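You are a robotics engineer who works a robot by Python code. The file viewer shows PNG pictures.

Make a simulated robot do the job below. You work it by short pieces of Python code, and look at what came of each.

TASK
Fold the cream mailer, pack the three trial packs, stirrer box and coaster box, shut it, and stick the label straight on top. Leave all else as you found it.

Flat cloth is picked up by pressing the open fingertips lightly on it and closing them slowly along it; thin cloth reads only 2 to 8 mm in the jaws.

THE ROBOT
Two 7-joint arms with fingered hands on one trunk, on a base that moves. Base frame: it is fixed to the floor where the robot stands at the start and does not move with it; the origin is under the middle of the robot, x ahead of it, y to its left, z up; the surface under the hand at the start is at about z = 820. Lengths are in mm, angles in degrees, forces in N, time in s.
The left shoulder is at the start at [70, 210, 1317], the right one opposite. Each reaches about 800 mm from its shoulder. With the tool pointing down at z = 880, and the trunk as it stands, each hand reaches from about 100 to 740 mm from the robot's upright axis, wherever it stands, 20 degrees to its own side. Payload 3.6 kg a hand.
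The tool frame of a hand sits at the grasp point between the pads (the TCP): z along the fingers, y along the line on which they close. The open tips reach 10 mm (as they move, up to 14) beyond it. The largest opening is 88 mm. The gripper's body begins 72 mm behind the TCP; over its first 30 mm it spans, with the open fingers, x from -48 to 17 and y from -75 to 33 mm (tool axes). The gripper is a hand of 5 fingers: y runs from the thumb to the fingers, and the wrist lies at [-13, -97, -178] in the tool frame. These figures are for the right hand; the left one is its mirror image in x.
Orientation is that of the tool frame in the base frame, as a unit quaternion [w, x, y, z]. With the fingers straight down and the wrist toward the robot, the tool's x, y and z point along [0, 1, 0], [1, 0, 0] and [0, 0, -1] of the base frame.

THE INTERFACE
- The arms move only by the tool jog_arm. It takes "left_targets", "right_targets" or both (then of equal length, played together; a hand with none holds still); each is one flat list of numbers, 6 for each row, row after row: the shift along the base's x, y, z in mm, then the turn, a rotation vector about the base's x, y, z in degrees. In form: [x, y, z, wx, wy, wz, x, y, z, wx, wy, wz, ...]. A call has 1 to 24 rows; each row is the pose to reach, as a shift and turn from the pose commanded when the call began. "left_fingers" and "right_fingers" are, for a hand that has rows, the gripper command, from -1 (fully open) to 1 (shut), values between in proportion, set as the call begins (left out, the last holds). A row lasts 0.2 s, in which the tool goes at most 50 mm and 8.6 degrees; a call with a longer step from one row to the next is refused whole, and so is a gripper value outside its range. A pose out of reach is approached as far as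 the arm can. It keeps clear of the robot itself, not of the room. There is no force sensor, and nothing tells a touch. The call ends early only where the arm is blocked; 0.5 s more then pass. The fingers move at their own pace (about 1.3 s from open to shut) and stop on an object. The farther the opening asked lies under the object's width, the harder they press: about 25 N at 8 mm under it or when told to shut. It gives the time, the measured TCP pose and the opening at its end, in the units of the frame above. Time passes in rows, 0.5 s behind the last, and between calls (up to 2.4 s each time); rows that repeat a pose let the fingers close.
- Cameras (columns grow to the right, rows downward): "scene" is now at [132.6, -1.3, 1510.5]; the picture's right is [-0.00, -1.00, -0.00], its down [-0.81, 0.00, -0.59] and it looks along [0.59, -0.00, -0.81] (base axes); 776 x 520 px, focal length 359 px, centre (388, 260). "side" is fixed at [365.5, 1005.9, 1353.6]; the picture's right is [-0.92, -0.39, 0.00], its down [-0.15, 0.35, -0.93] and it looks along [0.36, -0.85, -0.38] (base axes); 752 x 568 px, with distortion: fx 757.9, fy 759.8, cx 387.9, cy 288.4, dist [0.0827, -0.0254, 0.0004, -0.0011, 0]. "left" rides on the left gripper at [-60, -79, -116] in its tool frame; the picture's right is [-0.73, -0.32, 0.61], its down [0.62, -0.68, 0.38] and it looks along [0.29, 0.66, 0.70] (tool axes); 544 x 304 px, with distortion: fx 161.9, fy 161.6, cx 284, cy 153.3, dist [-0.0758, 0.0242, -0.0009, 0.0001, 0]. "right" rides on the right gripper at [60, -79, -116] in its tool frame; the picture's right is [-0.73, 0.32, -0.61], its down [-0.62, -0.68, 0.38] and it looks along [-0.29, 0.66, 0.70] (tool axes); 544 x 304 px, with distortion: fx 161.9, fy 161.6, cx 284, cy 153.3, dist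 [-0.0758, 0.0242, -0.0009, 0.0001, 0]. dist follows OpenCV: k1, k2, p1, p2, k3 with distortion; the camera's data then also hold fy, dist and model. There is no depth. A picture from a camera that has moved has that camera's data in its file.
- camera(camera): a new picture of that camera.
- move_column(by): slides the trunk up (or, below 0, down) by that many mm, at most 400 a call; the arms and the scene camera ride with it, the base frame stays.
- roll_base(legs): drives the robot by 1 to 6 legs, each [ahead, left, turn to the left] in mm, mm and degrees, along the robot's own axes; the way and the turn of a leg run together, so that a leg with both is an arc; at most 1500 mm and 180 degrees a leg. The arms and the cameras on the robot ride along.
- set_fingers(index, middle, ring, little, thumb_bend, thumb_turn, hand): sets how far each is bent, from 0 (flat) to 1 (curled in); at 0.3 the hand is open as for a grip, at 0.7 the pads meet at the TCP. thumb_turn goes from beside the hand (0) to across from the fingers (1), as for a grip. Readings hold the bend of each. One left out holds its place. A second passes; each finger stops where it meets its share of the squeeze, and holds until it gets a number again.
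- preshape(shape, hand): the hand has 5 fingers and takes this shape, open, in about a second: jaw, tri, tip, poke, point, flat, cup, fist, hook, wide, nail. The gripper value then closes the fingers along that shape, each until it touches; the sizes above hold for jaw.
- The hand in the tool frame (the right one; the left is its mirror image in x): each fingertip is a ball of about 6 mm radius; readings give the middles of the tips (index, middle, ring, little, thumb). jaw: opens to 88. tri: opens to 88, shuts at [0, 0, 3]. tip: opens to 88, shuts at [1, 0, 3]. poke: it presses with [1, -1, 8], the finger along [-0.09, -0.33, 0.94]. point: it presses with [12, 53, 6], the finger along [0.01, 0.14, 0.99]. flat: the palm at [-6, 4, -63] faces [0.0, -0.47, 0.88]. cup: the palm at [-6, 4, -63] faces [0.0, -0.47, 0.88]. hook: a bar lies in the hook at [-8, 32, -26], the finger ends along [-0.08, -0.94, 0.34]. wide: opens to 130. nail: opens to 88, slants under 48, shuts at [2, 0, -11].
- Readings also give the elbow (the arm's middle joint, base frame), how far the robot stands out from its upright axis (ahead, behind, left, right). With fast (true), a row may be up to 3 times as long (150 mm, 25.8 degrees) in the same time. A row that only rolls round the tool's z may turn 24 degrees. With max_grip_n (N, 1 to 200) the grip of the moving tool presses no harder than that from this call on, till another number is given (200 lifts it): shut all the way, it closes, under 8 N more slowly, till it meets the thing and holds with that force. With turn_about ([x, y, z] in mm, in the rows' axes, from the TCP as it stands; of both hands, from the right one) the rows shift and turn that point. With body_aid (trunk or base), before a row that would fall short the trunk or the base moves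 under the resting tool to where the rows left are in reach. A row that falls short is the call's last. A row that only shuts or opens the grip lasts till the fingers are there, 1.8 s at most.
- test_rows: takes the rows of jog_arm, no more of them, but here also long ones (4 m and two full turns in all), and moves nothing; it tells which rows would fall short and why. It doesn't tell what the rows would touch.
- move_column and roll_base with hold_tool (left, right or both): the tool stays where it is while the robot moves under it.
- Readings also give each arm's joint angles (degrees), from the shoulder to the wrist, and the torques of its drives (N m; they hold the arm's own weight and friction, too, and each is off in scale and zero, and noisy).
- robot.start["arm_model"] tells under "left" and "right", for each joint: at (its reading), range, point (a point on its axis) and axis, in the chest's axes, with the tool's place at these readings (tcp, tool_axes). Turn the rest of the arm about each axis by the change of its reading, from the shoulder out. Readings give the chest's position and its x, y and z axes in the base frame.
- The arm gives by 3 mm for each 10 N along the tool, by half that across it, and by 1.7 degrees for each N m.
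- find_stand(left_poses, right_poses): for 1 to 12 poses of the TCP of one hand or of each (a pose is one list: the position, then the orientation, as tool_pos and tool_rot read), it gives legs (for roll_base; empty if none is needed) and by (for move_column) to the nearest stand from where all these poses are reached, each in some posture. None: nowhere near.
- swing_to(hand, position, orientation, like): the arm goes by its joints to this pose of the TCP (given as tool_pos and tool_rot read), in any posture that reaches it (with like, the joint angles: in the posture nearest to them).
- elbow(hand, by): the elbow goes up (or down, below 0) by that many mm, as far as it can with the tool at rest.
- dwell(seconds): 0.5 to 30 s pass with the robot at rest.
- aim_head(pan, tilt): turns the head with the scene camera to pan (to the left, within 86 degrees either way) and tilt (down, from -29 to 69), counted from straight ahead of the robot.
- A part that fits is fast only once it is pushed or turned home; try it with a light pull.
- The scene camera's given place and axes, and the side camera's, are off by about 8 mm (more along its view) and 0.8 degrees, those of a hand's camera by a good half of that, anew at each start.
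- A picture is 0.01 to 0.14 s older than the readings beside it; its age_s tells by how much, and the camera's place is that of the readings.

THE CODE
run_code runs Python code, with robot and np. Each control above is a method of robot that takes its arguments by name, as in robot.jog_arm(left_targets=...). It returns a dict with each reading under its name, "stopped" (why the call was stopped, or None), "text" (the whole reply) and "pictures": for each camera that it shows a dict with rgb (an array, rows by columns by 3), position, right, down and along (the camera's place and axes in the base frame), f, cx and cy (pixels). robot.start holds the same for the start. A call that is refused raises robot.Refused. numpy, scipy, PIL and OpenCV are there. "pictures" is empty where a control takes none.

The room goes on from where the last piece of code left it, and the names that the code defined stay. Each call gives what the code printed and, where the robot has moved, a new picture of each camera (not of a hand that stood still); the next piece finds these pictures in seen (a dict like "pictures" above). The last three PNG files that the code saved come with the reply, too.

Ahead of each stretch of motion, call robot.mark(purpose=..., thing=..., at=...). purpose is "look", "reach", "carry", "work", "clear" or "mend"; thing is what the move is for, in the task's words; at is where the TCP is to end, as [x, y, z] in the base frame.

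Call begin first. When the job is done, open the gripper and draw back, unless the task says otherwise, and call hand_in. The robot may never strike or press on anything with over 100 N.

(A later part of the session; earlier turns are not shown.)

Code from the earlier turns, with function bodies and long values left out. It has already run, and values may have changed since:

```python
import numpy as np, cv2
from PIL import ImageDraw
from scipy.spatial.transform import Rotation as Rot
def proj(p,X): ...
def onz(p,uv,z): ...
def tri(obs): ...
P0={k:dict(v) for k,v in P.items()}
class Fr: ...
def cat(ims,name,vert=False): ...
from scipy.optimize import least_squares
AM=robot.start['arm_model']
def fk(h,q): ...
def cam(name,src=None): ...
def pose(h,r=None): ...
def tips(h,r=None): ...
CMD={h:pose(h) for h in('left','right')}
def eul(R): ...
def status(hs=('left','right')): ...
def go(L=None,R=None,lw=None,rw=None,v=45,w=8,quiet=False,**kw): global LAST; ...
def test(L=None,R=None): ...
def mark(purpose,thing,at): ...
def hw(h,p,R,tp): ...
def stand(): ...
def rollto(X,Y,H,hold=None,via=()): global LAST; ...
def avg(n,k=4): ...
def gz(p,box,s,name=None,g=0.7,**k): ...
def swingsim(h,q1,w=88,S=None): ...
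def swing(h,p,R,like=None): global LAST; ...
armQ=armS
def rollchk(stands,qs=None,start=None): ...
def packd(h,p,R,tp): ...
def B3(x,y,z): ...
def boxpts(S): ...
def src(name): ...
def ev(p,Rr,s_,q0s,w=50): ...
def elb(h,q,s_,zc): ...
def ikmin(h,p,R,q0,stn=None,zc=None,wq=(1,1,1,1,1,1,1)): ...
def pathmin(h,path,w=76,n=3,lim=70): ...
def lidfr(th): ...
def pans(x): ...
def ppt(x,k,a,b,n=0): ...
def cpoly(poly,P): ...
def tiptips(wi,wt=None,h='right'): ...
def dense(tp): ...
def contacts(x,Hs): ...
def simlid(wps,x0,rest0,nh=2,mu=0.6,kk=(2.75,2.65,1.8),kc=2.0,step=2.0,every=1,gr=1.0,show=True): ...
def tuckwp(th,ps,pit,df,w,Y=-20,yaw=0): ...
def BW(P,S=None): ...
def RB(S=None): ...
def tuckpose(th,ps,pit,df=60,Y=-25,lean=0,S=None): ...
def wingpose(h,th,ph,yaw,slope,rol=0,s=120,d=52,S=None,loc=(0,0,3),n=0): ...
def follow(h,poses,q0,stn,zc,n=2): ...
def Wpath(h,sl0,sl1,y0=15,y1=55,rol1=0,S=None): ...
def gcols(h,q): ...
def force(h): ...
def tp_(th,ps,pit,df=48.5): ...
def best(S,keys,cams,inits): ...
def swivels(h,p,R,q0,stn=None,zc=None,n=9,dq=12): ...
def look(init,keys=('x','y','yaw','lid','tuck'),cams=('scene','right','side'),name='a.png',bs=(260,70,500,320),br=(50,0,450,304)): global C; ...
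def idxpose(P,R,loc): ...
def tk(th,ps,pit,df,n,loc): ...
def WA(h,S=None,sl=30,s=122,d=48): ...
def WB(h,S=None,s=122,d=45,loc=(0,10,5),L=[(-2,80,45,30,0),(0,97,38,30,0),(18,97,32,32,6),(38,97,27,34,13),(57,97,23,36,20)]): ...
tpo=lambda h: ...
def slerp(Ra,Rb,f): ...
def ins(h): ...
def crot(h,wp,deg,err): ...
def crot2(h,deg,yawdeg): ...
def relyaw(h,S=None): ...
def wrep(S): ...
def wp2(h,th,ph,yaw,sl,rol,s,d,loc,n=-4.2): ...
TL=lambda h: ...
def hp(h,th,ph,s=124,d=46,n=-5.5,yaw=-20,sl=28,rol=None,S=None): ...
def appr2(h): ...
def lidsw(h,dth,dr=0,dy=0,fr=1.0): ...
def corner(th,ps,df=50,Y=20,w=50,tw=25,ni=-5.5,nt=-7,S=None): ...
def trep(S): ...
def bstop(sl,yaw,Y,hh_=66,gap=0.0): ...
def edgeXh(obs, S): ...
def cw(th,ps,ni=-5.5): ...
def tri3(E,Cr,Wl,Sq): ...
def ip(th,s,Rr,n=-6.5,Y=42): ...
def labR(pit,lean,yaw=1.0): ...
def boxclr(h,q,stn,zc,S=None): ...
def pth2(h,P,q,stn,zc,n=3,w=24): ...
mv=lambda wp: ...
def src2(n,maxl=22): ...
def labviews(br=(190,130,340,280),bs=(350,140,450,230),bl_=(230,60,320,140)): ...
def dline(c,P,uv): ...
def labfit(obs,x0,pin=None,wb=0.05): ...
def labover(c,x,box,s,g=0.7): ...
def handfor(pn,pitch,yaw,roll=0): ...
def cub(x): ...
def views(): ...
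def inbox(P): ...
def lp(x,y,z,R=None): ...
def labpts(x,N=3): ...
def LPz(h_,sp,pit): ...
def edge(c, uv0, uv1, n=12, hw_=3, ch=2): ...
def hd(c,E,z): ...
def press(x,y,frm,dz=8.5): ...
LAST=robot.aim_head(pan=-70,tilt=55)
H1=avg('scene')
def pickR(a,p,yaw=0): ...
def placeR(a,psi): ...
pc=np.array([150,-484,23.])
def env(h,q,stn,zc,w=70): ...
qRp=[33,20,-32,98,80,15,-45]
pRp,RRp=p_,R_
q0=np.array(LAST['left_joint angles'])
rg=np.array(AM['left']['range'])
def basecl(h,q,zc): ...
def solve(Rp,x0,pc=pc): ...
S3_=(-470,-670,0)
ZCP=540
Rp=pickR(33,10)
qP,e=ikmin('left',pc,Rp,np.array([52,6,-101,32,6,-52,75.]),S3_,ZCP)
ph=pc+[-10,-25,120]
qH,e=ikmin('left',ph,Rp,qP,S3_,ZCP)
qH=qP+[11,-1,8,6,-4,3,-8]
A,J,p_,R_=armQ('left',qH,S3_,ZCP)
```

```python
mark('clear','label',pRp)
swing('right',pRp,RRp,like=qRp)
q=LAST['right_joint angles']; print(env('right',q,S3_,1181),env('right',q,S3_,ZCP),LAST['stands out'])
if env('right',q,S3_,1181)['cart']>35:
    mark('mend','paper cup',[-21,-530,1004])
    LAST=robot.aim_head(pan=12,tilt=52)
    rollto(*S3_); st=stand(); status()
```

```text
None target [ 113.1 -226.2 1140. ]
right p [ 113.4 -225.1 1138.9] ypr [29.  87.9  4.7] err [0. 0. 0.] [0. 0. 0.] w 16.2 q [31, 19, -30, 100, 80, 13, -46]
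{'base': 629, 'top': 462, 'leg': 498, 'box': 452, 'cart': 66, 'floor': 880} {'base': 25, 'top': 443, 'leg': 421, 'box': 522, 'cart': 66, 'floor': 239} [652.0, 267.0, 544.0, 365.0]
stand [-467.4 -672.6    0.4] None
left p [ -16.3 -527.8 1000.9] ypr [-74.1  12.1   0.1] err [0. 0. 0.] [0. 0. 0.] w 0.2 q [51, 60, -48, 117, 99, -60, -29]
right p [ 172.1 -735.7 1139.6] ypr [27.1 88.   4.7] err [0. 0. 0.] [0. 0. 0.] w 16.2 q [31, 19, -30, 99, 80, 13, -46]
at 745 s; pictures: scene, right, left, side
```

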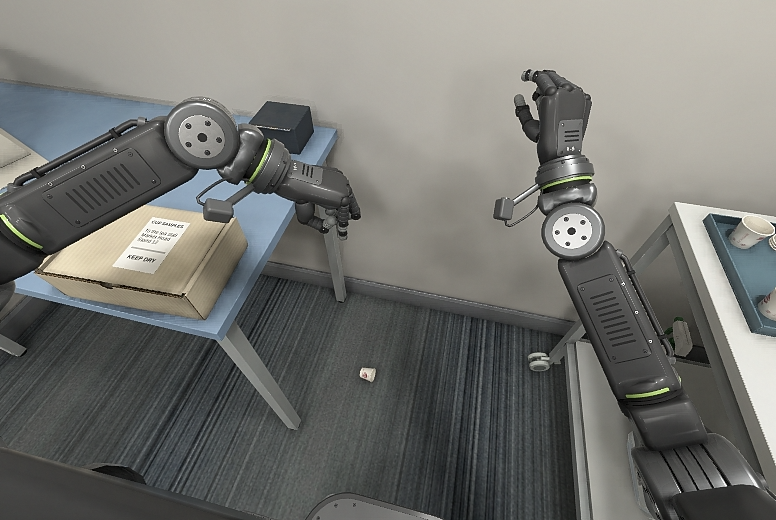

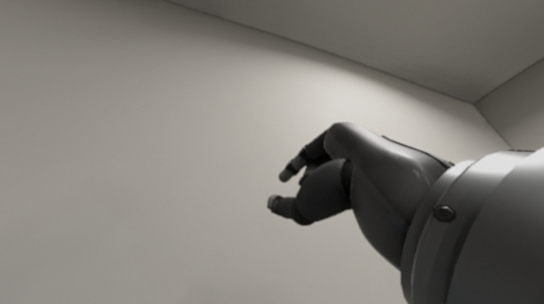

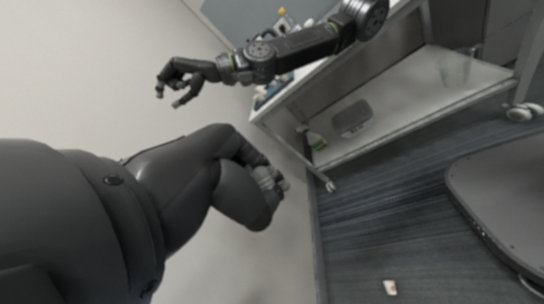

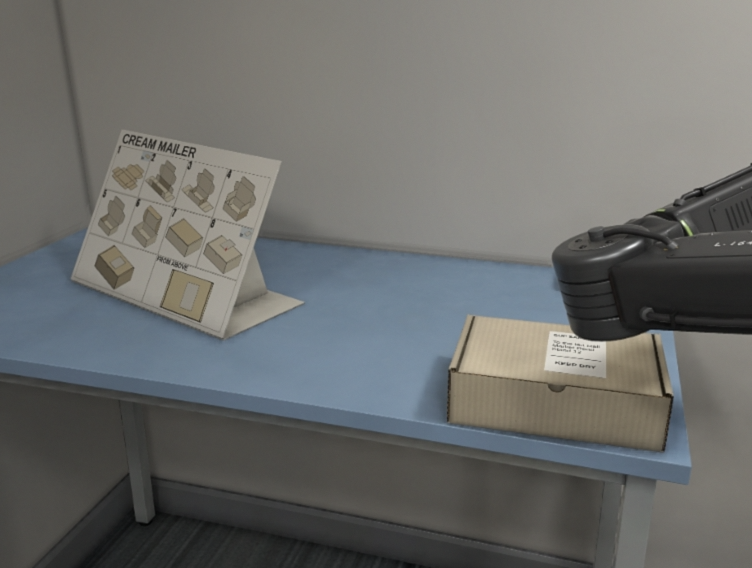

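```python
s_=avg('scene')
print('cart',onz(s_,[(674,203),(776,447)],850).round(),tri([(s_,(674,203)),(H1,(248,54))]))
print('table',onz(s_,[(220,335),(337,128)],820).round(),'leg',onz(s_,[(296,430)],0).round(),'cup',onz(s_,(368,374),22).round())
qP,e=ikmin('left',pc,Rp,qP,st,ZCP); print(qP.round(),e)
qH=qP+[8,-1,6,6,-4,-4,-6]
A,J,pH_,RH_=armQ('left',qH,st,LAST['chest position'][2]); print(qH.round(),pH_.round(),eul(RH_).round())
for z in(1181,1000,900,800,ZCP): print(z,env('left',qH,st,z))
q0=np.array(LAST['left_joint angles'])
print(min(min(env('left',q0+(qH-q0)*f,st,1181).values()) for f in np.linspace(0,1,9)))
gz(s_,(350,358,386,392),24,'a.png',tick=5,g=0.9)
```

```text
cart [[  364. -1133.   850.]
 [ -116. -1144.   850.]] (array([  371.25, -1139.49,   842.45]), [array([-0. ,  0.8]), array([-0.5, -0.4])])
table [[-125. -333.  820.]
 [ 513. -330.  820.]] leg [[ -93. -287.    0.]] cup [[ 152. -485.   22.]]
[  52.    8. -102.   40.    4.  -57.   77.] 0.0028938271170290855
[ 60.   7. -96.  46.   0. -61.  71.] [ 218. -532.  771.] [ 7. 22. 32.]
1181 {'base': 619, 'top': 179, 'leg': 210, 'box': 136, 'cart': 438, 'floor': 750}
1000 {'base': 469, 'top': 66, 'leg': 97, 'box': 95, 'cart': 438, 'floor': 569}
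900 {'base': 397, 'top': 64, 'leg': 91, 'box': 112, 'cart': 438, 'floor': 469}
800 {'base': 311, 'top': 88, 'leg': 91, 'box': 163, 'cart': 438, 'floor': 369}
540 {'base': 84, 'top': 267, 'leg': 91, 'box': 354, 'cart': 438, 'floor': 109}
79
at 745 s; pictures: a.png
```

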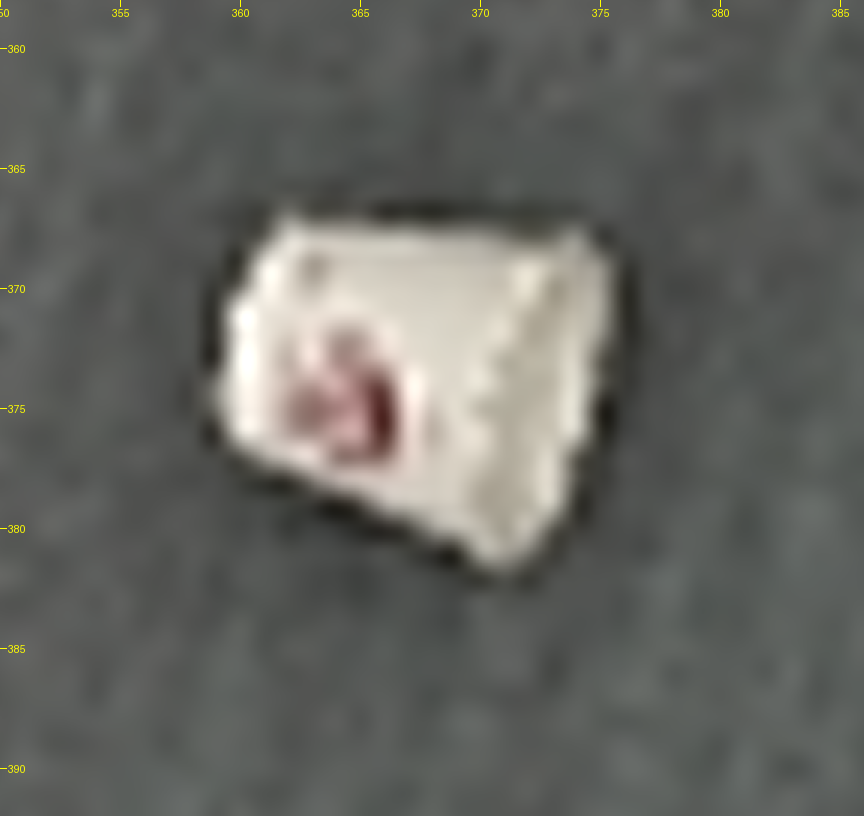

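```python
mark('mend','paper cup',pH_-[0,0,641])
swing('left',pH_,RH_,like=qH)
LAST=robot.preshape(shape='tri',hand='left')
q=LAST['left_joint angles']; worst=min(min(env('left',q,st,z).values()) for z in np.linspace(1181,ZCP,12)); print(worst,LAST['left_fingertips'],LAST['chest position'])
if worst>40:
    d=ZCP-LAST['chest position'][2]
    LAST=robot.move_column(by=round(d/2)); print(LAST['stopped'])
    if not LAST['stopped']:
        LAST=robot.move_column(by=round(ZCP-LAST['chest position'][2])); print(LAST['stopped'])
    for h in('left','right'): CMD[h]=pose(h)
    status(); print(LAST['chest position'])
```

```text
None target [ 217.7 -531.9  771.2]
left p [ 217.6 -531.5  770.9] ypr [ 7.2 21.4 31.9] err [0. 0. 0.] [0. 0. 0.] w 0.2 q [58, 9, -90, 50, -4, -63, 69]
56 [[-5.7, 43.3, 3.4], [7.5, 45.6, 3.7], [21.8, -6.2, -45.4], [31.1, -7.0, -52.7], [0.6, -46.4, 1.8]] [-60.4, 450.2, 1179.1]
None
None
left p [ 217.1 -532.3  130.1] ypr [ 7.3 21.5 31.9] err [0. 0. 0.] [0. 0. 0.] w 86.9 q [58, 8, -91, 48, -3, -62, 69]
right p [ 171.7 -734.4  499.9] ypr [27.2 87.9  4.8] err [0. 0. 0.] [0. 0. 0.] w 16.2 q [32, 19, -30, 99, 80, 13, -46]
[-60.7, 454.8, 542.1]
at 758 s; pictures: scene, right, left, side
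```

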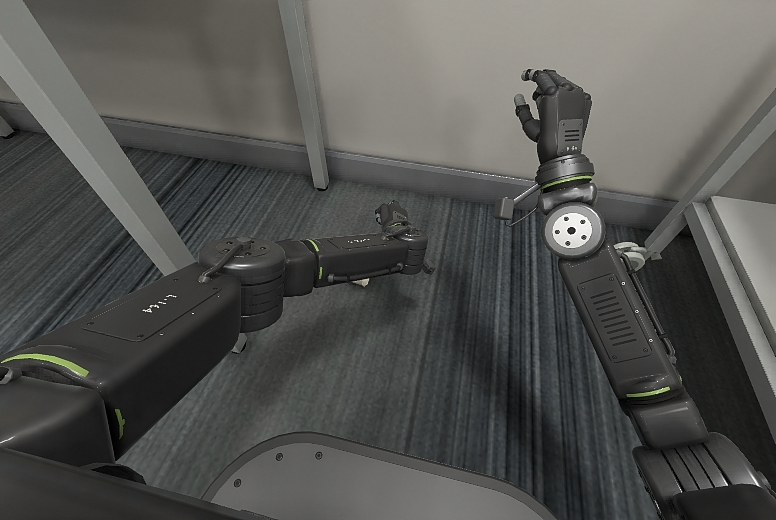

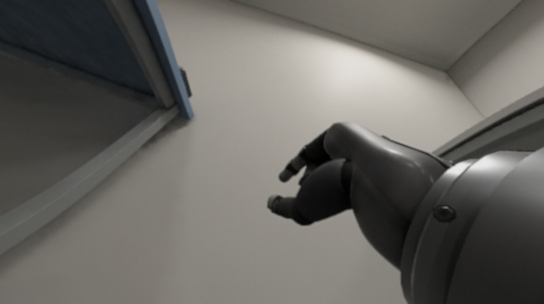

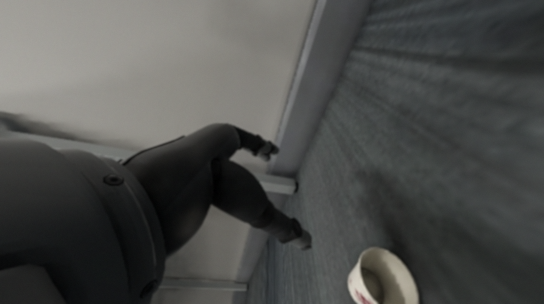

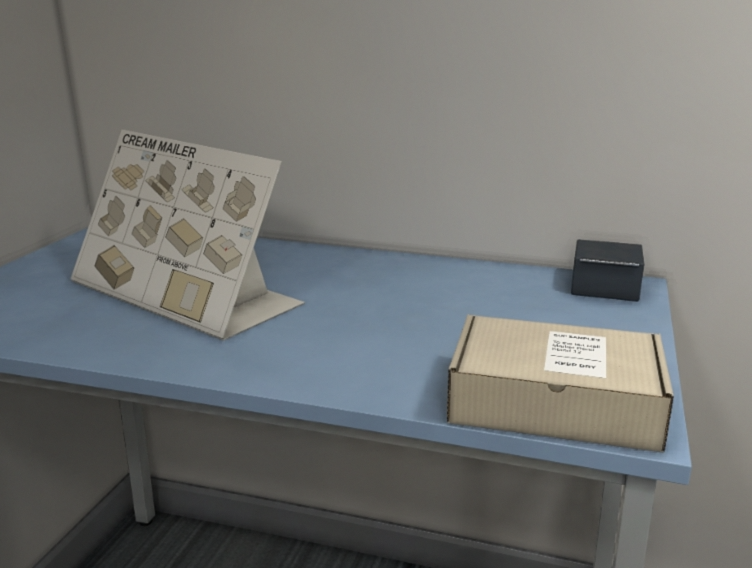

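```python
from scipy.spatial import ConvexHull
CL={n:avg(n,6) for n in('left','scene')}
def cuppts(c0,m,D=(27,19.3,47),n=48):
    m=np.array(m,float)/np.linalg.norm(m); u=np.cross(m,[1,0.01,0.02]); u/=np.linalg.norm(u); v=np.cross(m,u); t=np.linspace(0,2*np.pi,n,endpoint=False); ring=np.outer(np.cos(t),u)+np.outer(np.sin(t),v)
    return [c0+m*D[2]+ring*D[0],c0+m*(D[2]-2.5)+ring*D[0],c0+m*(D[2]-3)+ring*(D[0]-2),c0+ring*D[1]]
def cupover(c,c0,m,box,s,D=(27,19.3,47),g=0.7):
    I=gz(c,box,s,g=g,tick=10); d=ImageDraw.Draw(I); R_=cuppts(np.array(c0,float),m,D)
    for r_,col in((R_[0],(255,0,0)),(R_[3],(0,255,0))):
        u=(proj(c,r_)-box[:2])*s; d.line([tuple(a) for a in np.r_[u,u[:1]]],fill=col)
    return I
def lying(x,D=(27,19.3,47)):
    tl=np.arctan2(D[0]-D[1],D[2]-1.2); m=np.array([np.cos(np.radians(x[2]))*np.cos(tl),np.sin(np.radians(x[2]))*np.cos(tl),np.sin(tl)]); mid=np.array([x[0],x[1],0.]); c0=mid-m*D[2]/2; c0[2]=D[1]*np.cos(tl)+(x[3] if len(x)>3 else 0); return c0,m
c0,m=lying([151,-483,-92])
cat([cupover(cam('side',P0),(201,-240,820),(0,0,1),(595,298,650,353),10),cupover(cam('scene',P0),(201,-240,820),(0,0,1),(438,308,483,353),550/45),cupover(s_,c0,m,(352,360,384,390),550/30)],'a.png')
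cupover(CL['left'],c0,m,(330,230,440,304),12).save('b.png')
```

```text
at 758 s; pictures: a.png, b.png
```

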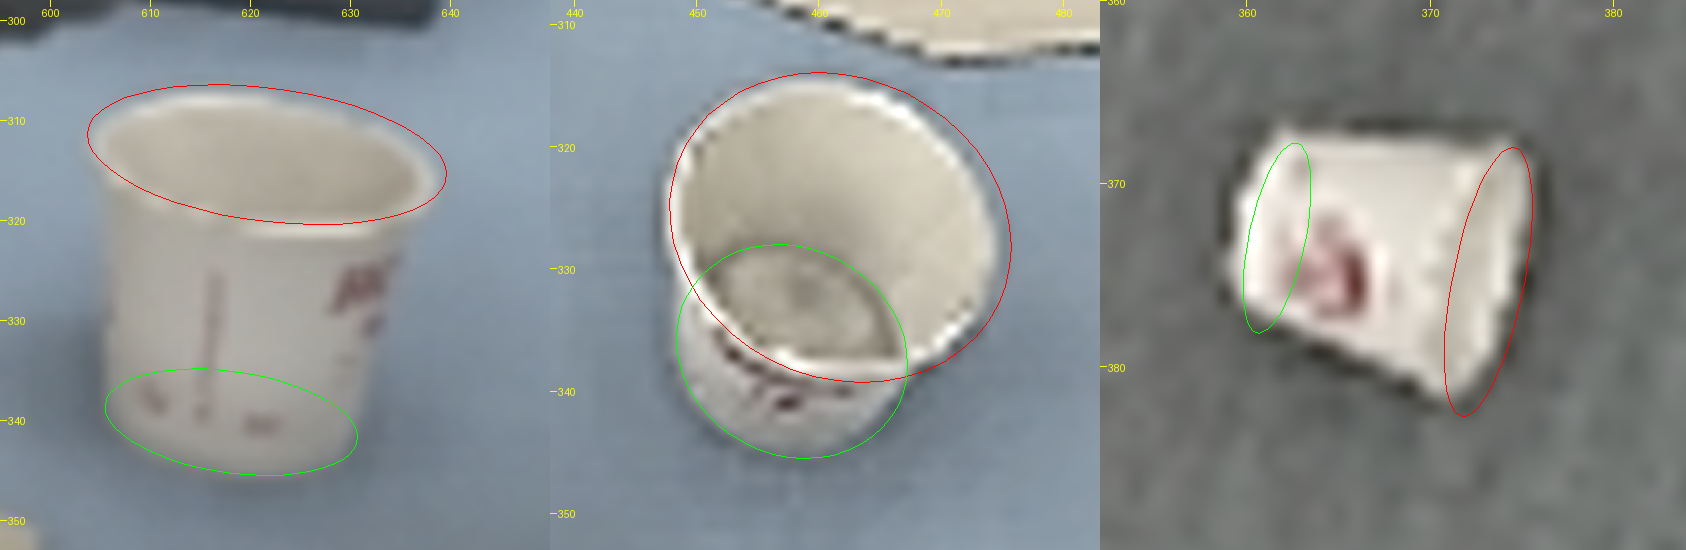

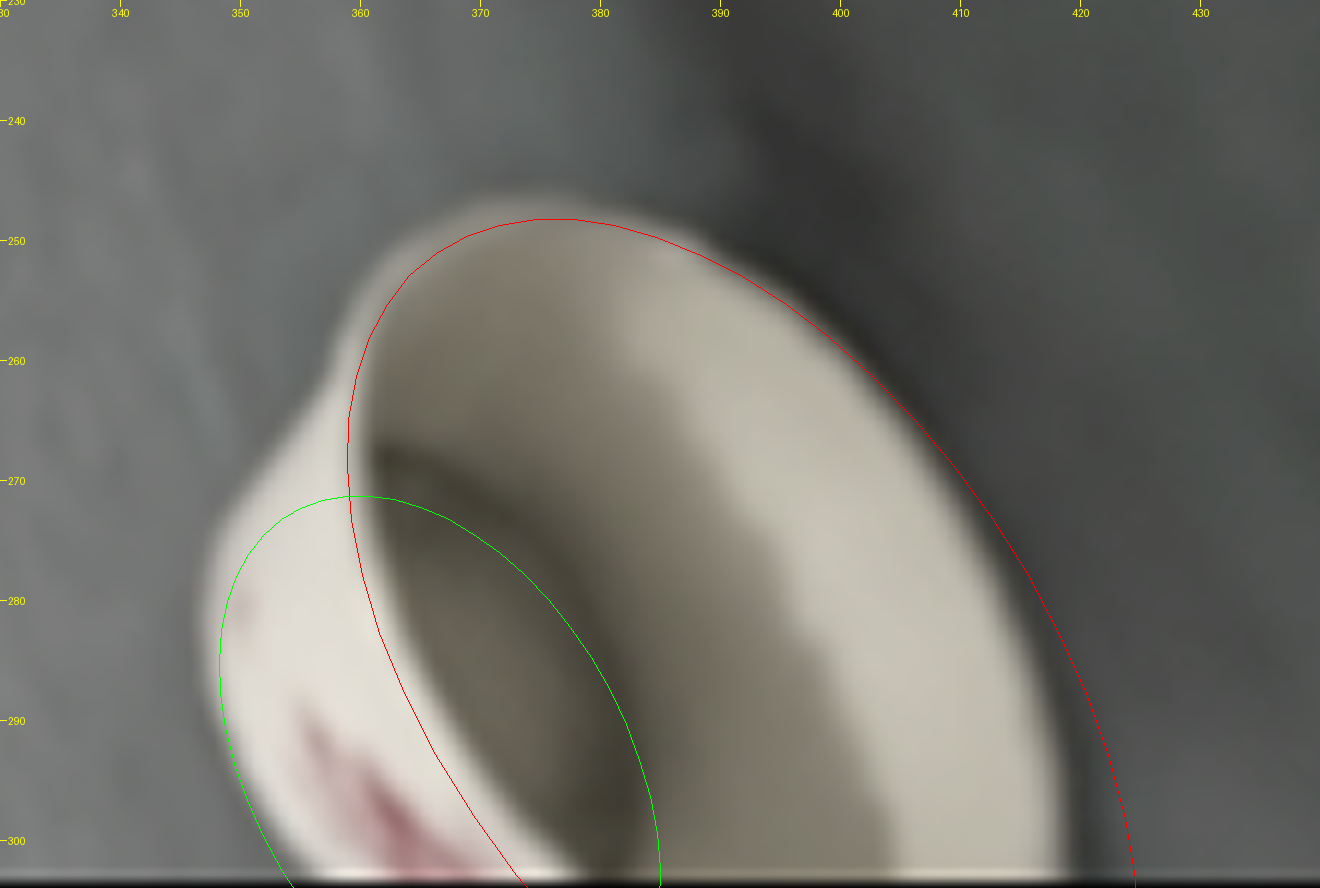

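```python
D=(25.7,19,46)
def sil(c,c0,m,uvs):
    u=proj(c,np.vstack(cuppts(c0,m,D,96))); H=ConvexHull(u); return (np.array(uvs)@H.equations[:,:2].T+H.equations[:,2]).max(1)
uvL=[(375,246),(362,251.5),(347.5,275),(346.3,283),(349.5,295),(356,303),(388,249.5),(400,258),(410,271),(416,284),(418.5,298)]
uvS=[(362,367.3),(368,367.5),(374,367.7),(375.5,371),(374,378),(371,381.8),(365,378.8),(359.5,376),(359.5,371)]
for wS in(0.3,2):
    s=least_squares(lambda x:np.r_[sil(CL['left'],*lying(x,D),uvL),wS*sil(s_,*lying(x,D),uvS),0.5*x[3]],[151,-483,-92,0],diff_step=1e-3,x_scale=1); print(s.x.round(1),s.fun.round(1))
c0,m=lying(s.x,D); print(c0.round(1),m.round(3))
def gripR(m,a,p):
    y0=np.cross(m,[0,0,-1]); y0/=np.linalg.norm(y0); y0*=np.sign(y0[0]); up=np.cross(m,y0); y=np.cos(np.radians(p))*y0+np.sin(np.radians(p))*up; u=np.cross(m,y); A=np.radians(a)
    z=-np.sin(A)*m-np.cos(A)*u; return np.c_[np.cross(y,z),y,z]
def tritips(w): return np.array([[-5,w/2+6,3],[8.5,w/2+6,3],[21.5,-6,-46],[31,-7,-53],[0,-w/2-6,2]],float)
def cupclr(p,R,w,c0,m):
    X,r=hw('left',p,R,tritips(w)); d=X-c0; s1=d@m; rad=np.linalg.norm(d-np.outer(s1,m),axis=1)
    prof=np.array([[t,D[1]+(D[0]-2-D[1])*t/D[2]] for t in np.linspace(0,D[2],24)]+[[D[2]-1.2,D[0]]]); dd=np.sqrt((s1[:,None]-prof[:,0])**2+(rad[:,None]-prof[:,1])**2).min(1)-r
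    i=dd.argmin(); return round(dd[i],1),(R.T@(X[i]-p)).round().tolist(),round((X[:,2]-r).min(),1)
for a in(33,40):
    Rg=gripR(m,a,10); pg=c0+m*25-Rg@[1,0,3]; print(a,pg.round(1),eul(Rg).round(),cupclr(pg,Rg,44,c0,m),cupclr(pg,Rg,72,c0,m),cupclr(pg-Rg[:,2]*20,Rg,72,c0,m)); q,e=ikmin('left',pg,Rg,np.array(LAST['left_joint angles']),st,542); print(q.round(),e,env('left',q,st,542))
    Rq=placeR(a,-40); pq=np.array([201,-240,845.])-Rq@[1,0,3]; print('  place low',cupclr(pq,Rq,72,np.array([201,-240,820.]),np.array([0,0,1.]))[2]-820)
```

```text
[ 154.8 -483.5  -92.7    1.7] [-0.2  0.1  0.1  0.4  0.8  0.1  0.1  0.5  0.3  0.2 -0.1  0.1 -0.1 -0.1 -0.1 -0.1  0.2  0.1  0.3  0.4  0.9]
[ 155.1 -481.9  -93.3    0.3] [ 0.5  0.7  0.4  0.7  1.   0.3  0.6  1.   0.7  0.5  0.2  0.2 -0.9 -0.5  0.3  0.2  1.1  0.1  1.1  2.   0.2]
[ 156.3 -459.2   19.1] [-0.06 -0.99  0.15]
33 [ 154.5 -486.    25.1] [ 3. 11. 24.] (np.float64(-0.7), [-0.0, -28.0, 2.0], np.float64(11.5)) (np.float64(11.3), [-1.0, -40.0, -19.0], np.float64(9.1)) (np.float64(12.8), [-5.0, 42.0, 3.0], np.float64(27.0))
[ 49.  15. -91.  48.  -0. -50.  75.] 0.015244528987269933 {'base': 35, 'top': 280, 'leg': 67, 'box': 362, 'cart': 491, 'floor': 9}
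  place low 12.700000000000045
40 [ 154.5 -486.3   24.8] [ 4. 12. 31.] (np.float64(-0.7), [0.0, -28.0, 2.0], np.float64(11.3)) (np.float64(10.1), [-1.0, -40.0, -19.0], np.float64(8.9)) (np.float64(12.0), [-5.0, 42.0, 3.0], np.float64(25.7))
[ 49.  10. -93.  41.  -2. -54.  73.] 0.02031771415714813 {'base': 31, 'top': 283, 'leg': 90, 'box': 364, 'cart': 482, 'floor': 9}
  place low 13.299999999999955
at 758 s; pictures: none, as the robot has not moved
```

```python
c0,m=lying([155,-482.6,-93,0.7],D); Rg=gripR(m,40,10); pg=c0+m*25-Rg@[1,0,3]
pa=pg-Rg[:,2]*55
q=np.array(LAST['left_joint angles']); p_,R_=pose('left')
for P1 in((pa,Rg),(pg,Rg)):
    for f in(0.5,1):
        pp_=p_+(P1[0]-p_)*f; Rr_=slerp(R_,P1[1],f); q,e=ikmin('left',pp_,Rr_,q,st,542); print(pp_.round(),q.round(),round(e,1),env('left',q,st,542),cupclr(pp_,Rr_,74,c0,m))
    p_,R_=P1
test(L=[(pa,Rg),(pg,Rg)])
```

```text
[ 181. -524.  101.] [ 55.  11. -92.  53.  -1. -65.  69.] 0.0 {'base': 64, 'top': 272, 'leg': 75, 'box': 357, 'cart': 445, 'floor': 82} (np.float64(36.8), [-0.0, -43.0, 2.0], np.float64(81.7))
[ 146. -515.   71.] [ 52.  14. -92.  58.   1. -67.  70.] 0.0 {'base': 50, 'top': 275, 'leg': 64, 'box': 360, 'cart': 452, 'floor': 56} (np.float64(31.5), [-0.0, -43.0, 2.0], np.float64(55.4))
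[ 150. -501.   48.] [ 51.  13. -92.  51.  -0. -61.  71.] 0.0 {'base': 41, 'top': 279, 'leg': 74, 'box': 362, 'cart': 466, 'floor': 33} (np.float64(14.8), [-5.0, 43.0, 3.0], np.float64(32.3))
[ 154. -487.   25.] [ 49.  10. -93.  41.  -2. -55.  73.] 0.0 {'base': 32, 'top': 283, 'leg': 91, 'box': 364, 'cart': 480, 'floor': 9} (np.float64(10.6), [-1.0, -41.0, -19.0], np.float64(9.1))
every row is in reach
left fingertips at the last pose, as now bent (base frame): [[198.0, -188.0, 27.0], [210.0, -187.0, 34.0], [190.0, -125.0, 74.0], [195.0, -122.0, 83.0], [194.0, -90.0, 16.0]]
at 758 s; pictures: scene, side
```

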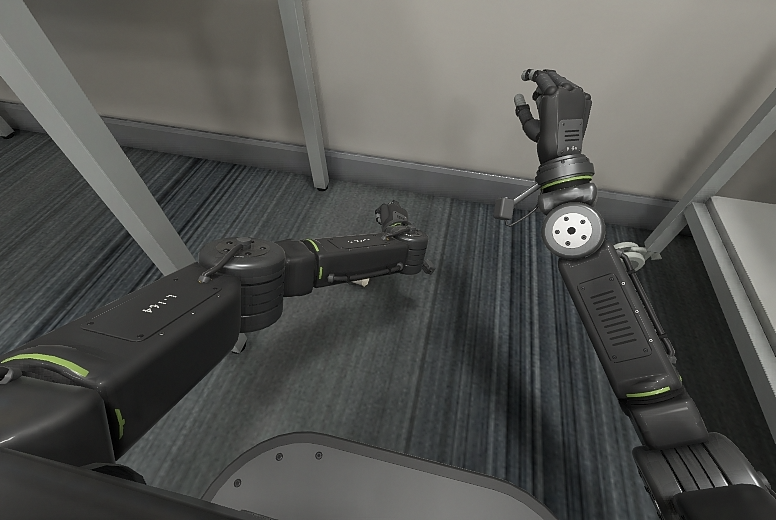

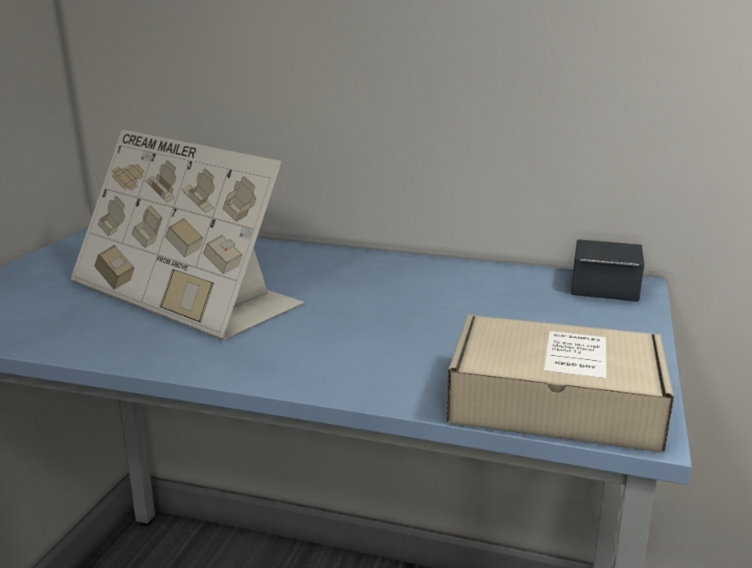

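```python
mark('mend','paper cup',pg)
go(L=[(pa,Rg,28),(pg,Rg,14)],lw=74,w=5)
CL2={n:avg(n,6) for n in('left','scene')}
cupover(CL2['left'],c0,m,(220,120,380,270),6,D).save('a.png'); print(tips('left').round(1),force('left')[0])
```

```text
left p [ 154.9 -487.4   26.1] ypr [ 4.6 11.6 31. ] err [ 0.5 -0.4  0.9] [ 0.1 -0.1  0.1] w 74.5 q [49, 11, -90, 43, -4, -56, 72]
[[ 198.4 -492.1   26.5]
 [ 197.1 -480.8   34.9]
 [ 140.  -492.1   74.4]
 [ 137.4 -487.6   84.2]
 [ 112.  -485.7   16.9]] [ 2.9 -0.5 -3.2]
at 760 s; pictures: scene, left, side, a.png
```

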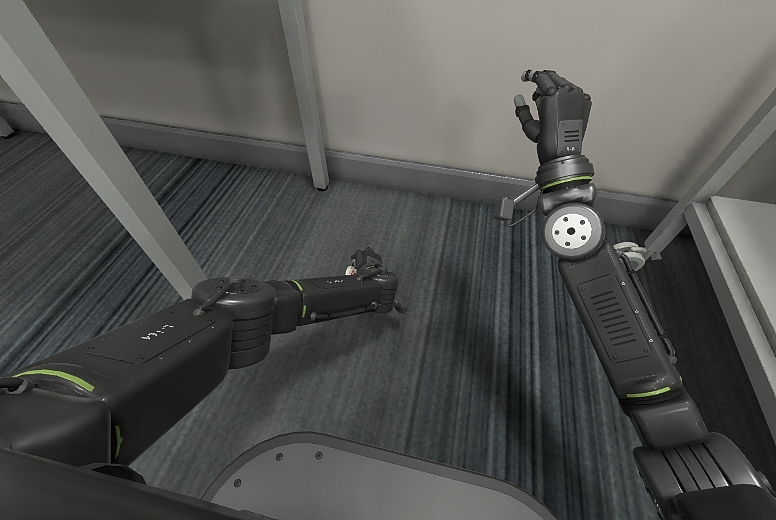

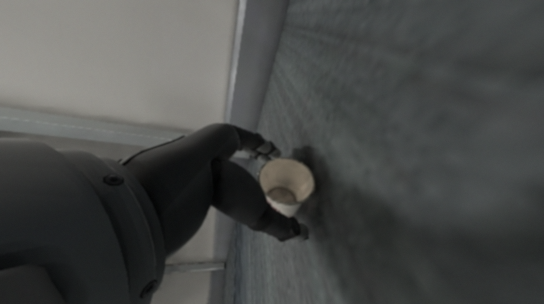

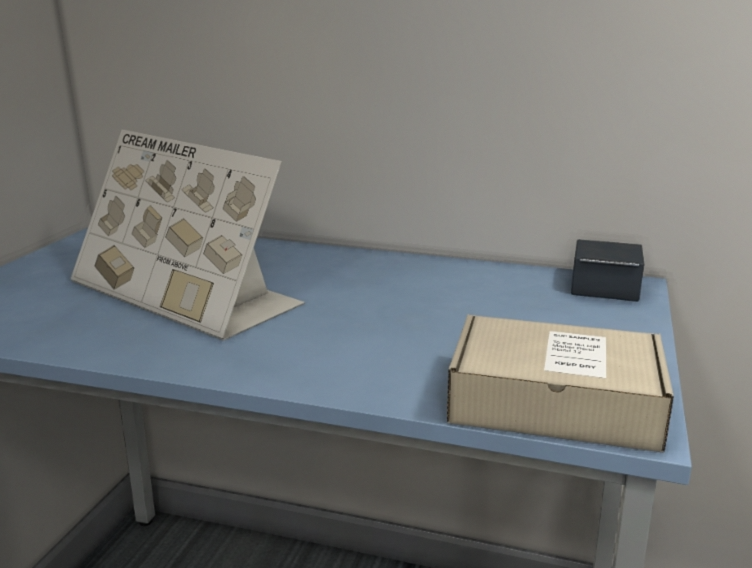

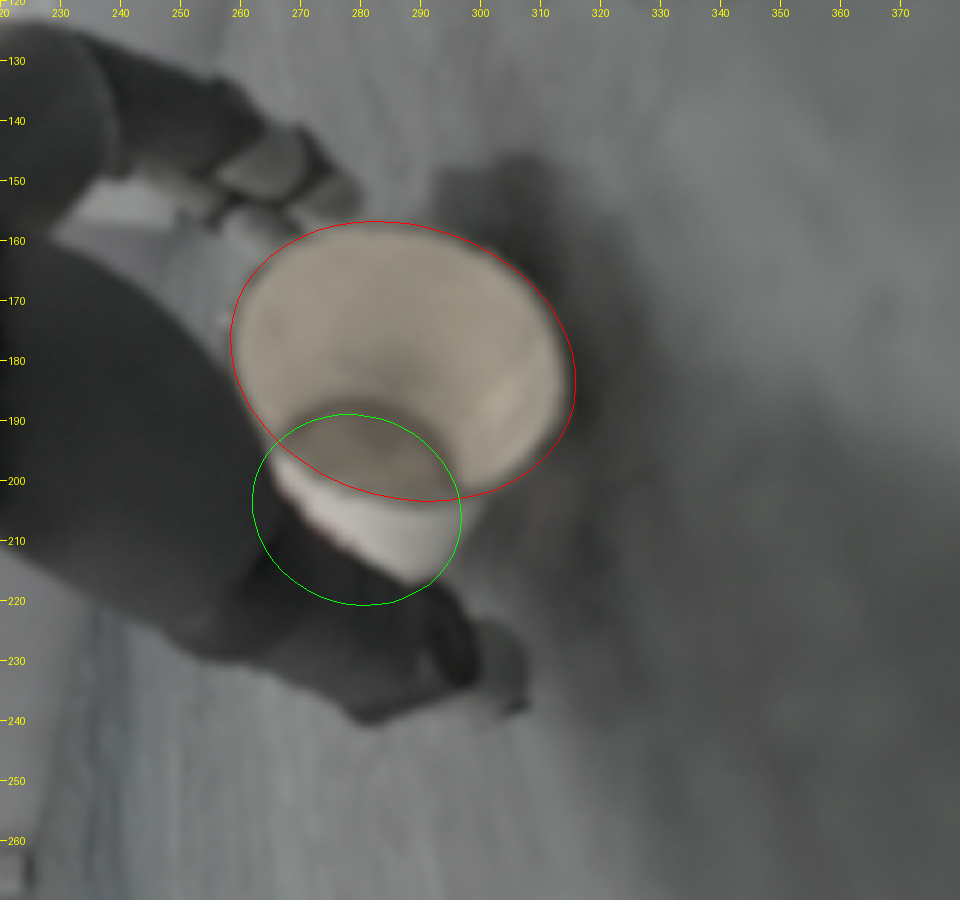

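```python
go(L=[(pg,Rg)],lw=0,max_grip_n=4)
print(LAST['left_fingertips'],LAST['left_bend'])
CL3={n:avg(n,6) for n in('left',)}
cupover(CL3['left'],c0,m,(220,120,380,270),6,D).save('a.png')
```

```text
left p [ 154.9 -487.2   26. ] ypr [ 4.5 11.6 31. ] err [ 0.4 -0.2  0.8] [ 0.1 -0.  -0. ] w 41.2 q [49, 11, -90, 43, -4, -56, 72]
[[-7.7, 25.8, 4.2], [7.6, 25.2, 4.2], [21.8, -6.2, -45.4], [30.9, -7.2, -51.7], [-0.1, -29.1, 2.9]] [0.51, 0.52, 0.95, 0.96, 0.5, 1.0]
at 762 s; pictures: scene, left, side, a.png
```

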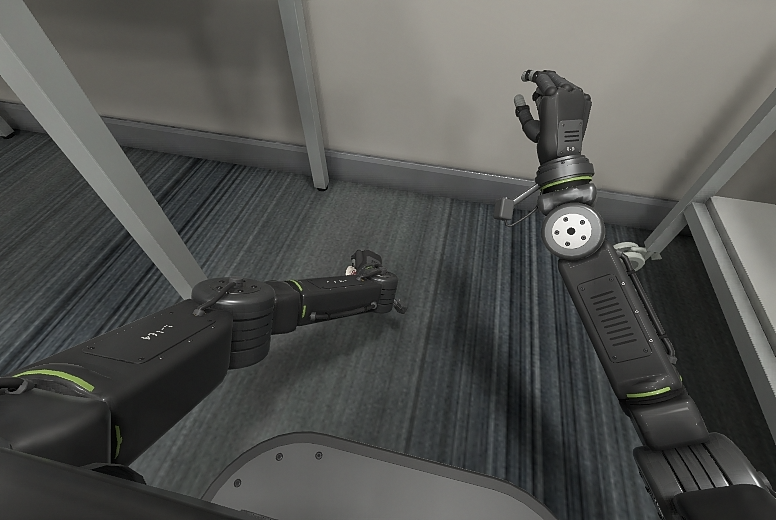

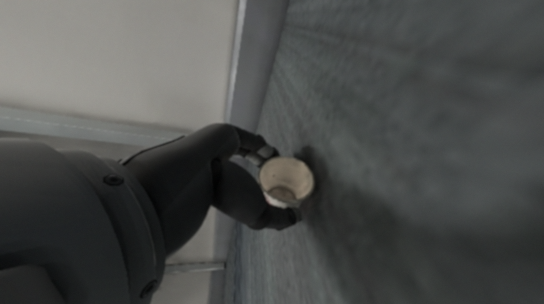

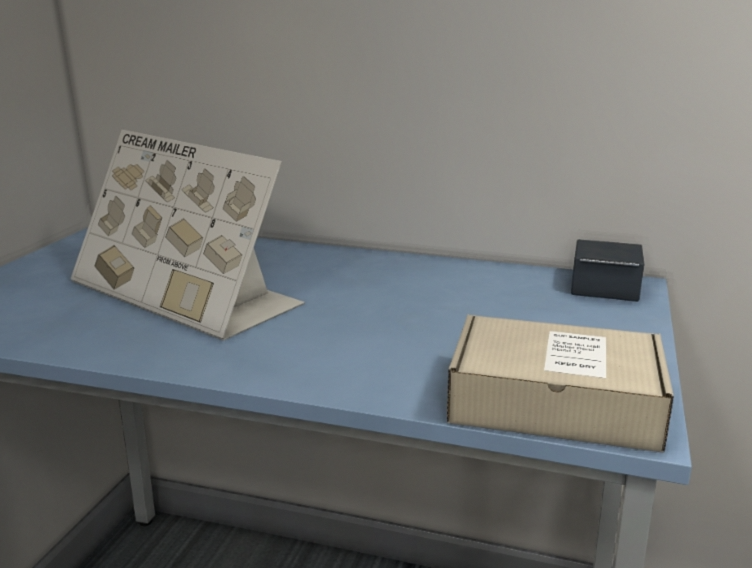

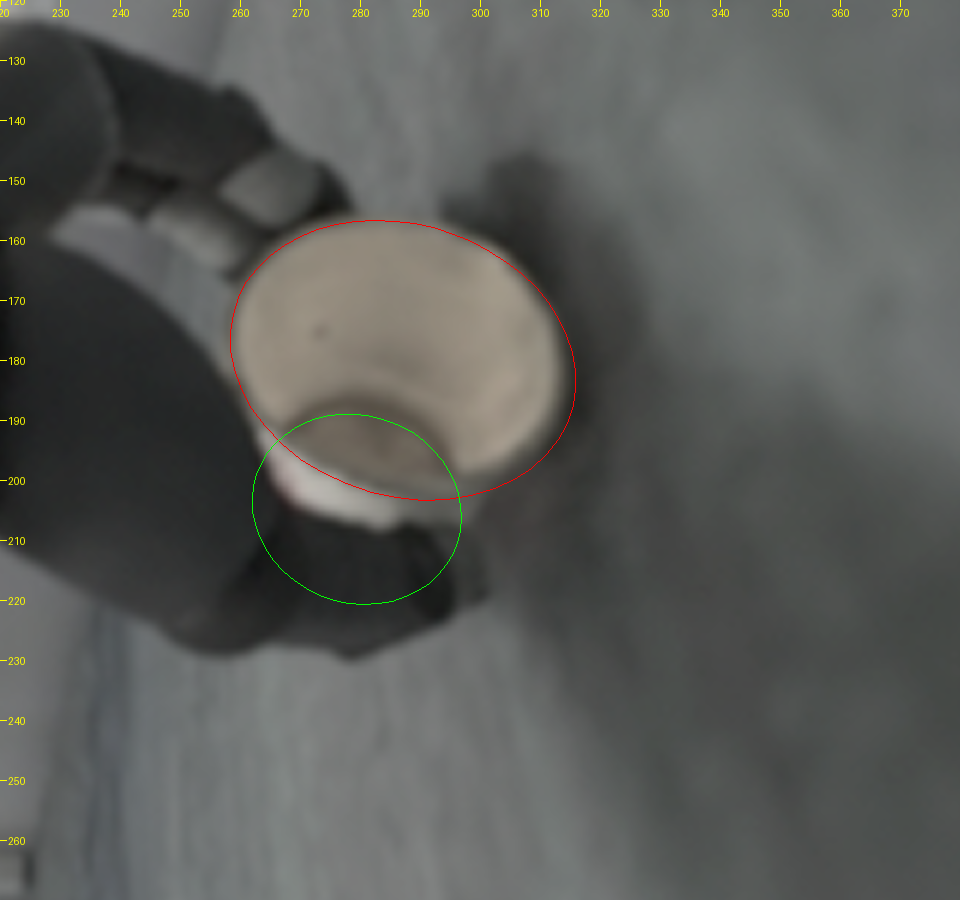

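```python
q=LAST['left_joint angles']; E=[env('left',q,st,z) for z in np.linspace(542,1320,16)]; print({k:min(e[k] for e in E) for k in E[0]})
mark('mend','paper cup',pg+[0,0,360])
LAST=robot.move_column(by=360); print(LAST['stopped'])
for h in('left','right'): CMD[h]=pose(h)
status(); print(LAST['left_fingertips'])
```

```text
{'base': 30, 'top': 54, 'leg': 87, 'box': 85, 'cart': 480, 'floor': 14}
None
left p [ 155.5 -488.8  383.5] ypr [ 4.5 11.6 31. ] err [0. 0. 0.] [0. 0. 0.] w 33.4 q [50, 11, -93, 44, -2, -57, 73]
right p [ 172.4 -734.5  857.5] ypr [27.  87.9  4.7] err [0. 0. 0.] [0. 0. 0.] w 16.2 q [31, 18, -29, 100, 80, 12, -47]
[[-7.3, 21.9, 3.2], [7.5, 20.9, 3.4], [20.5, -4.7, -51.9], [31.2, -5.3, -56.6], [0.2, -24.8, 3.1]]
at 767 s; pictures: scene, right, left, side
```

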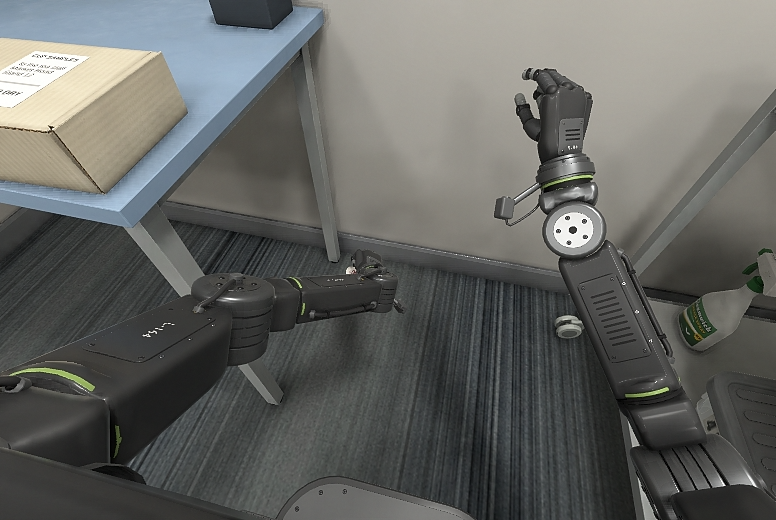

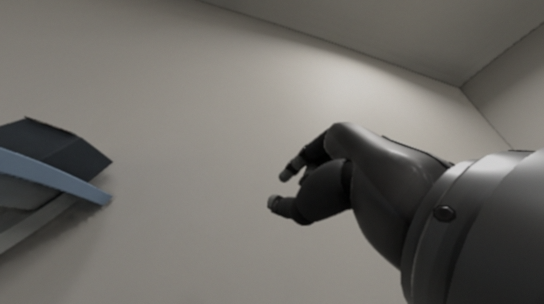

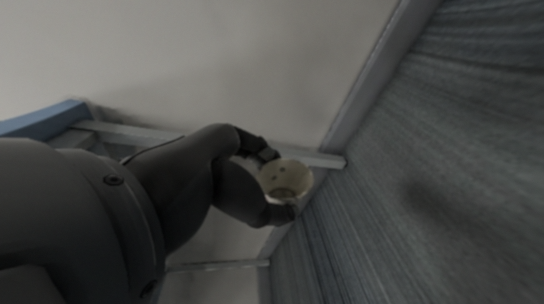

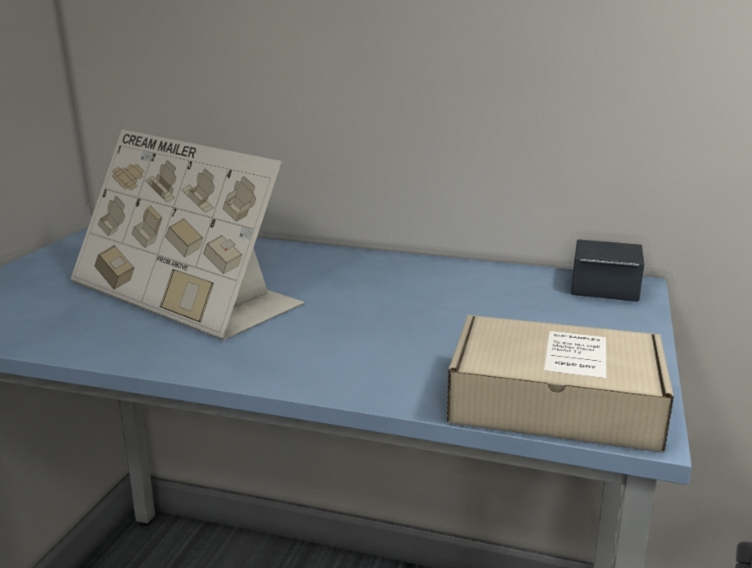

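```python
CL4={n:avg(n,8) for n in('left',)}
p_,R_=pose('left'); c0t=Rg.T@(c0-pg); mt=Rg.T@m
cat([gz(CL3['left'],(240,135,330,235),8,g=0.6),cupover(CL4['left'],p_+R_@c0t,R_@mt,(240,135,330,235),8,D,g=0.5)],'a.png'); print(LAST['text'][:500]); src2('gv')
```

```text
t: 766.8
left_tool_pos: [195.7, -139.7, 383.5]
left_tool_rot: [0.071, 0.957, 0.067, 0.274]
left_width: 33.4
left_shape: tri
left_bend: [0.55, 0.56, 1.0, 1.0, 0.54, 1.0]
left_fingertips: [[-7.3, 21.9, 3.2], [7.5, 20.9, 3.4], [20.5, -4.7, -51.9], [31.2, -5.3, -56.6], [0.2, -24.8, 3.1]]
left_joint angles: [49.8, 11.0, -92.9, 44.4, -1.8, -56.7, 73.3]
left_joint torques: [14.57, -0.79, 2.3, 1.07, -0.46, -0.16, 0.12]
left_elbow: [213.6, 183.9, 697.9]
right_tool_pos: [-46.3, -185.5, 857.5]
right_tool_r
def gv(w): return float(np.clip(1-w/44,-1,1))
at 767 s; pictures: a.png
```

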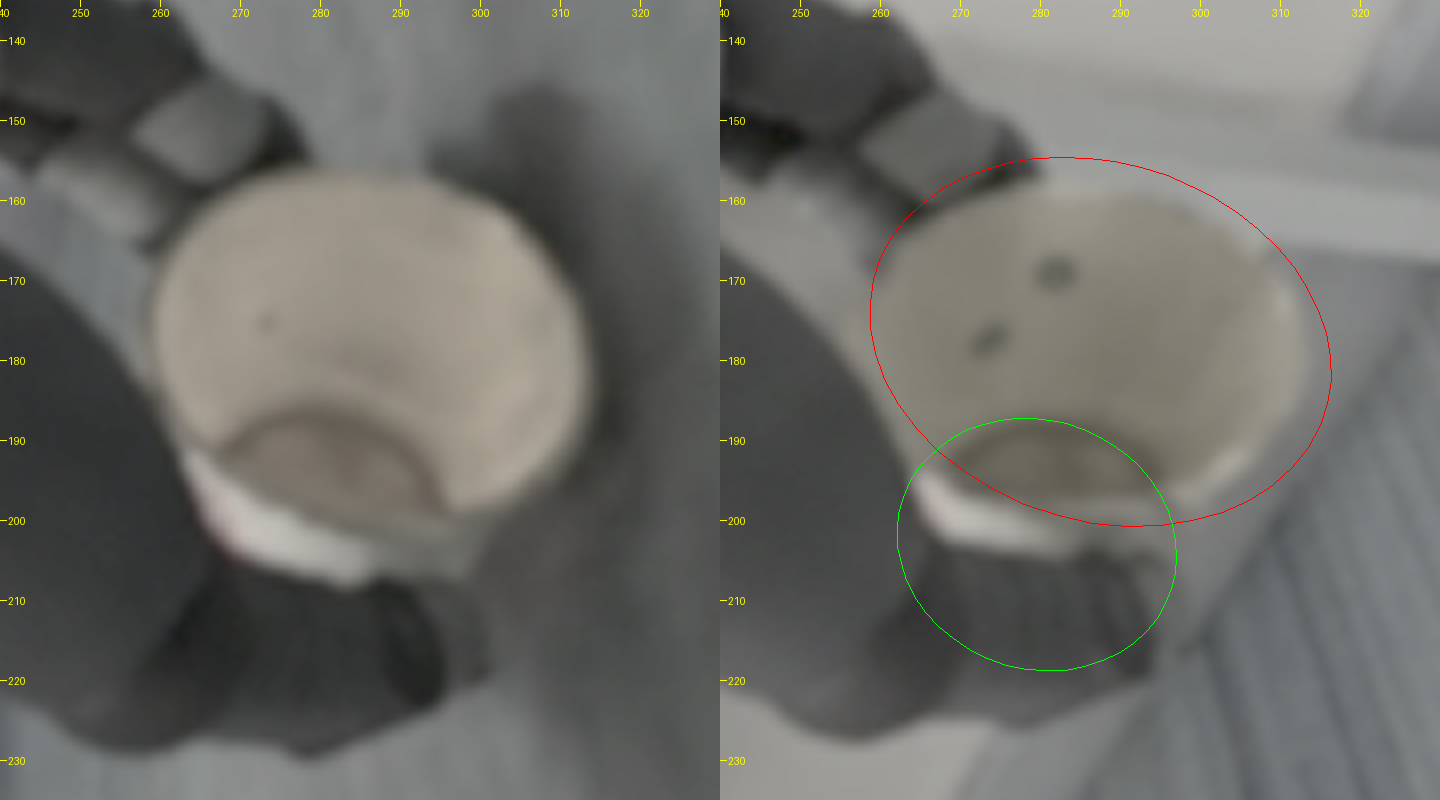

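```python
go(L=[(p_+[0,0,20],R_,10)],lw=0,max_grip_n=1.5); print(LAST['left_fingertips'])
CL5={n:avg(n,6) for n in('left',)}; p_,R_=pose('left')
cupover(CL5['left'],p_+R_@c0t,R_@mt,(240,135,330,235),8,D,g=0.5).save('a.png')
```

```text
left p [ 155.2 -485.7  404.5] ypr [ 4.6 11.6 31. ] err [-0.2  3.   1. ] [-0.  -0.   0.1] w 33.2 q [51, 15, -92, 52, -1, -61, 71]
[[-7.0, 21.5, 3.9], [7.5, 20.9, 3.4], [21.2, -4.4, -49.7], [31.1, -6.3, -54.8], [0.0, -26.3, 2.5]]
at 768 s; pictures: scene, left, side, a.png
```

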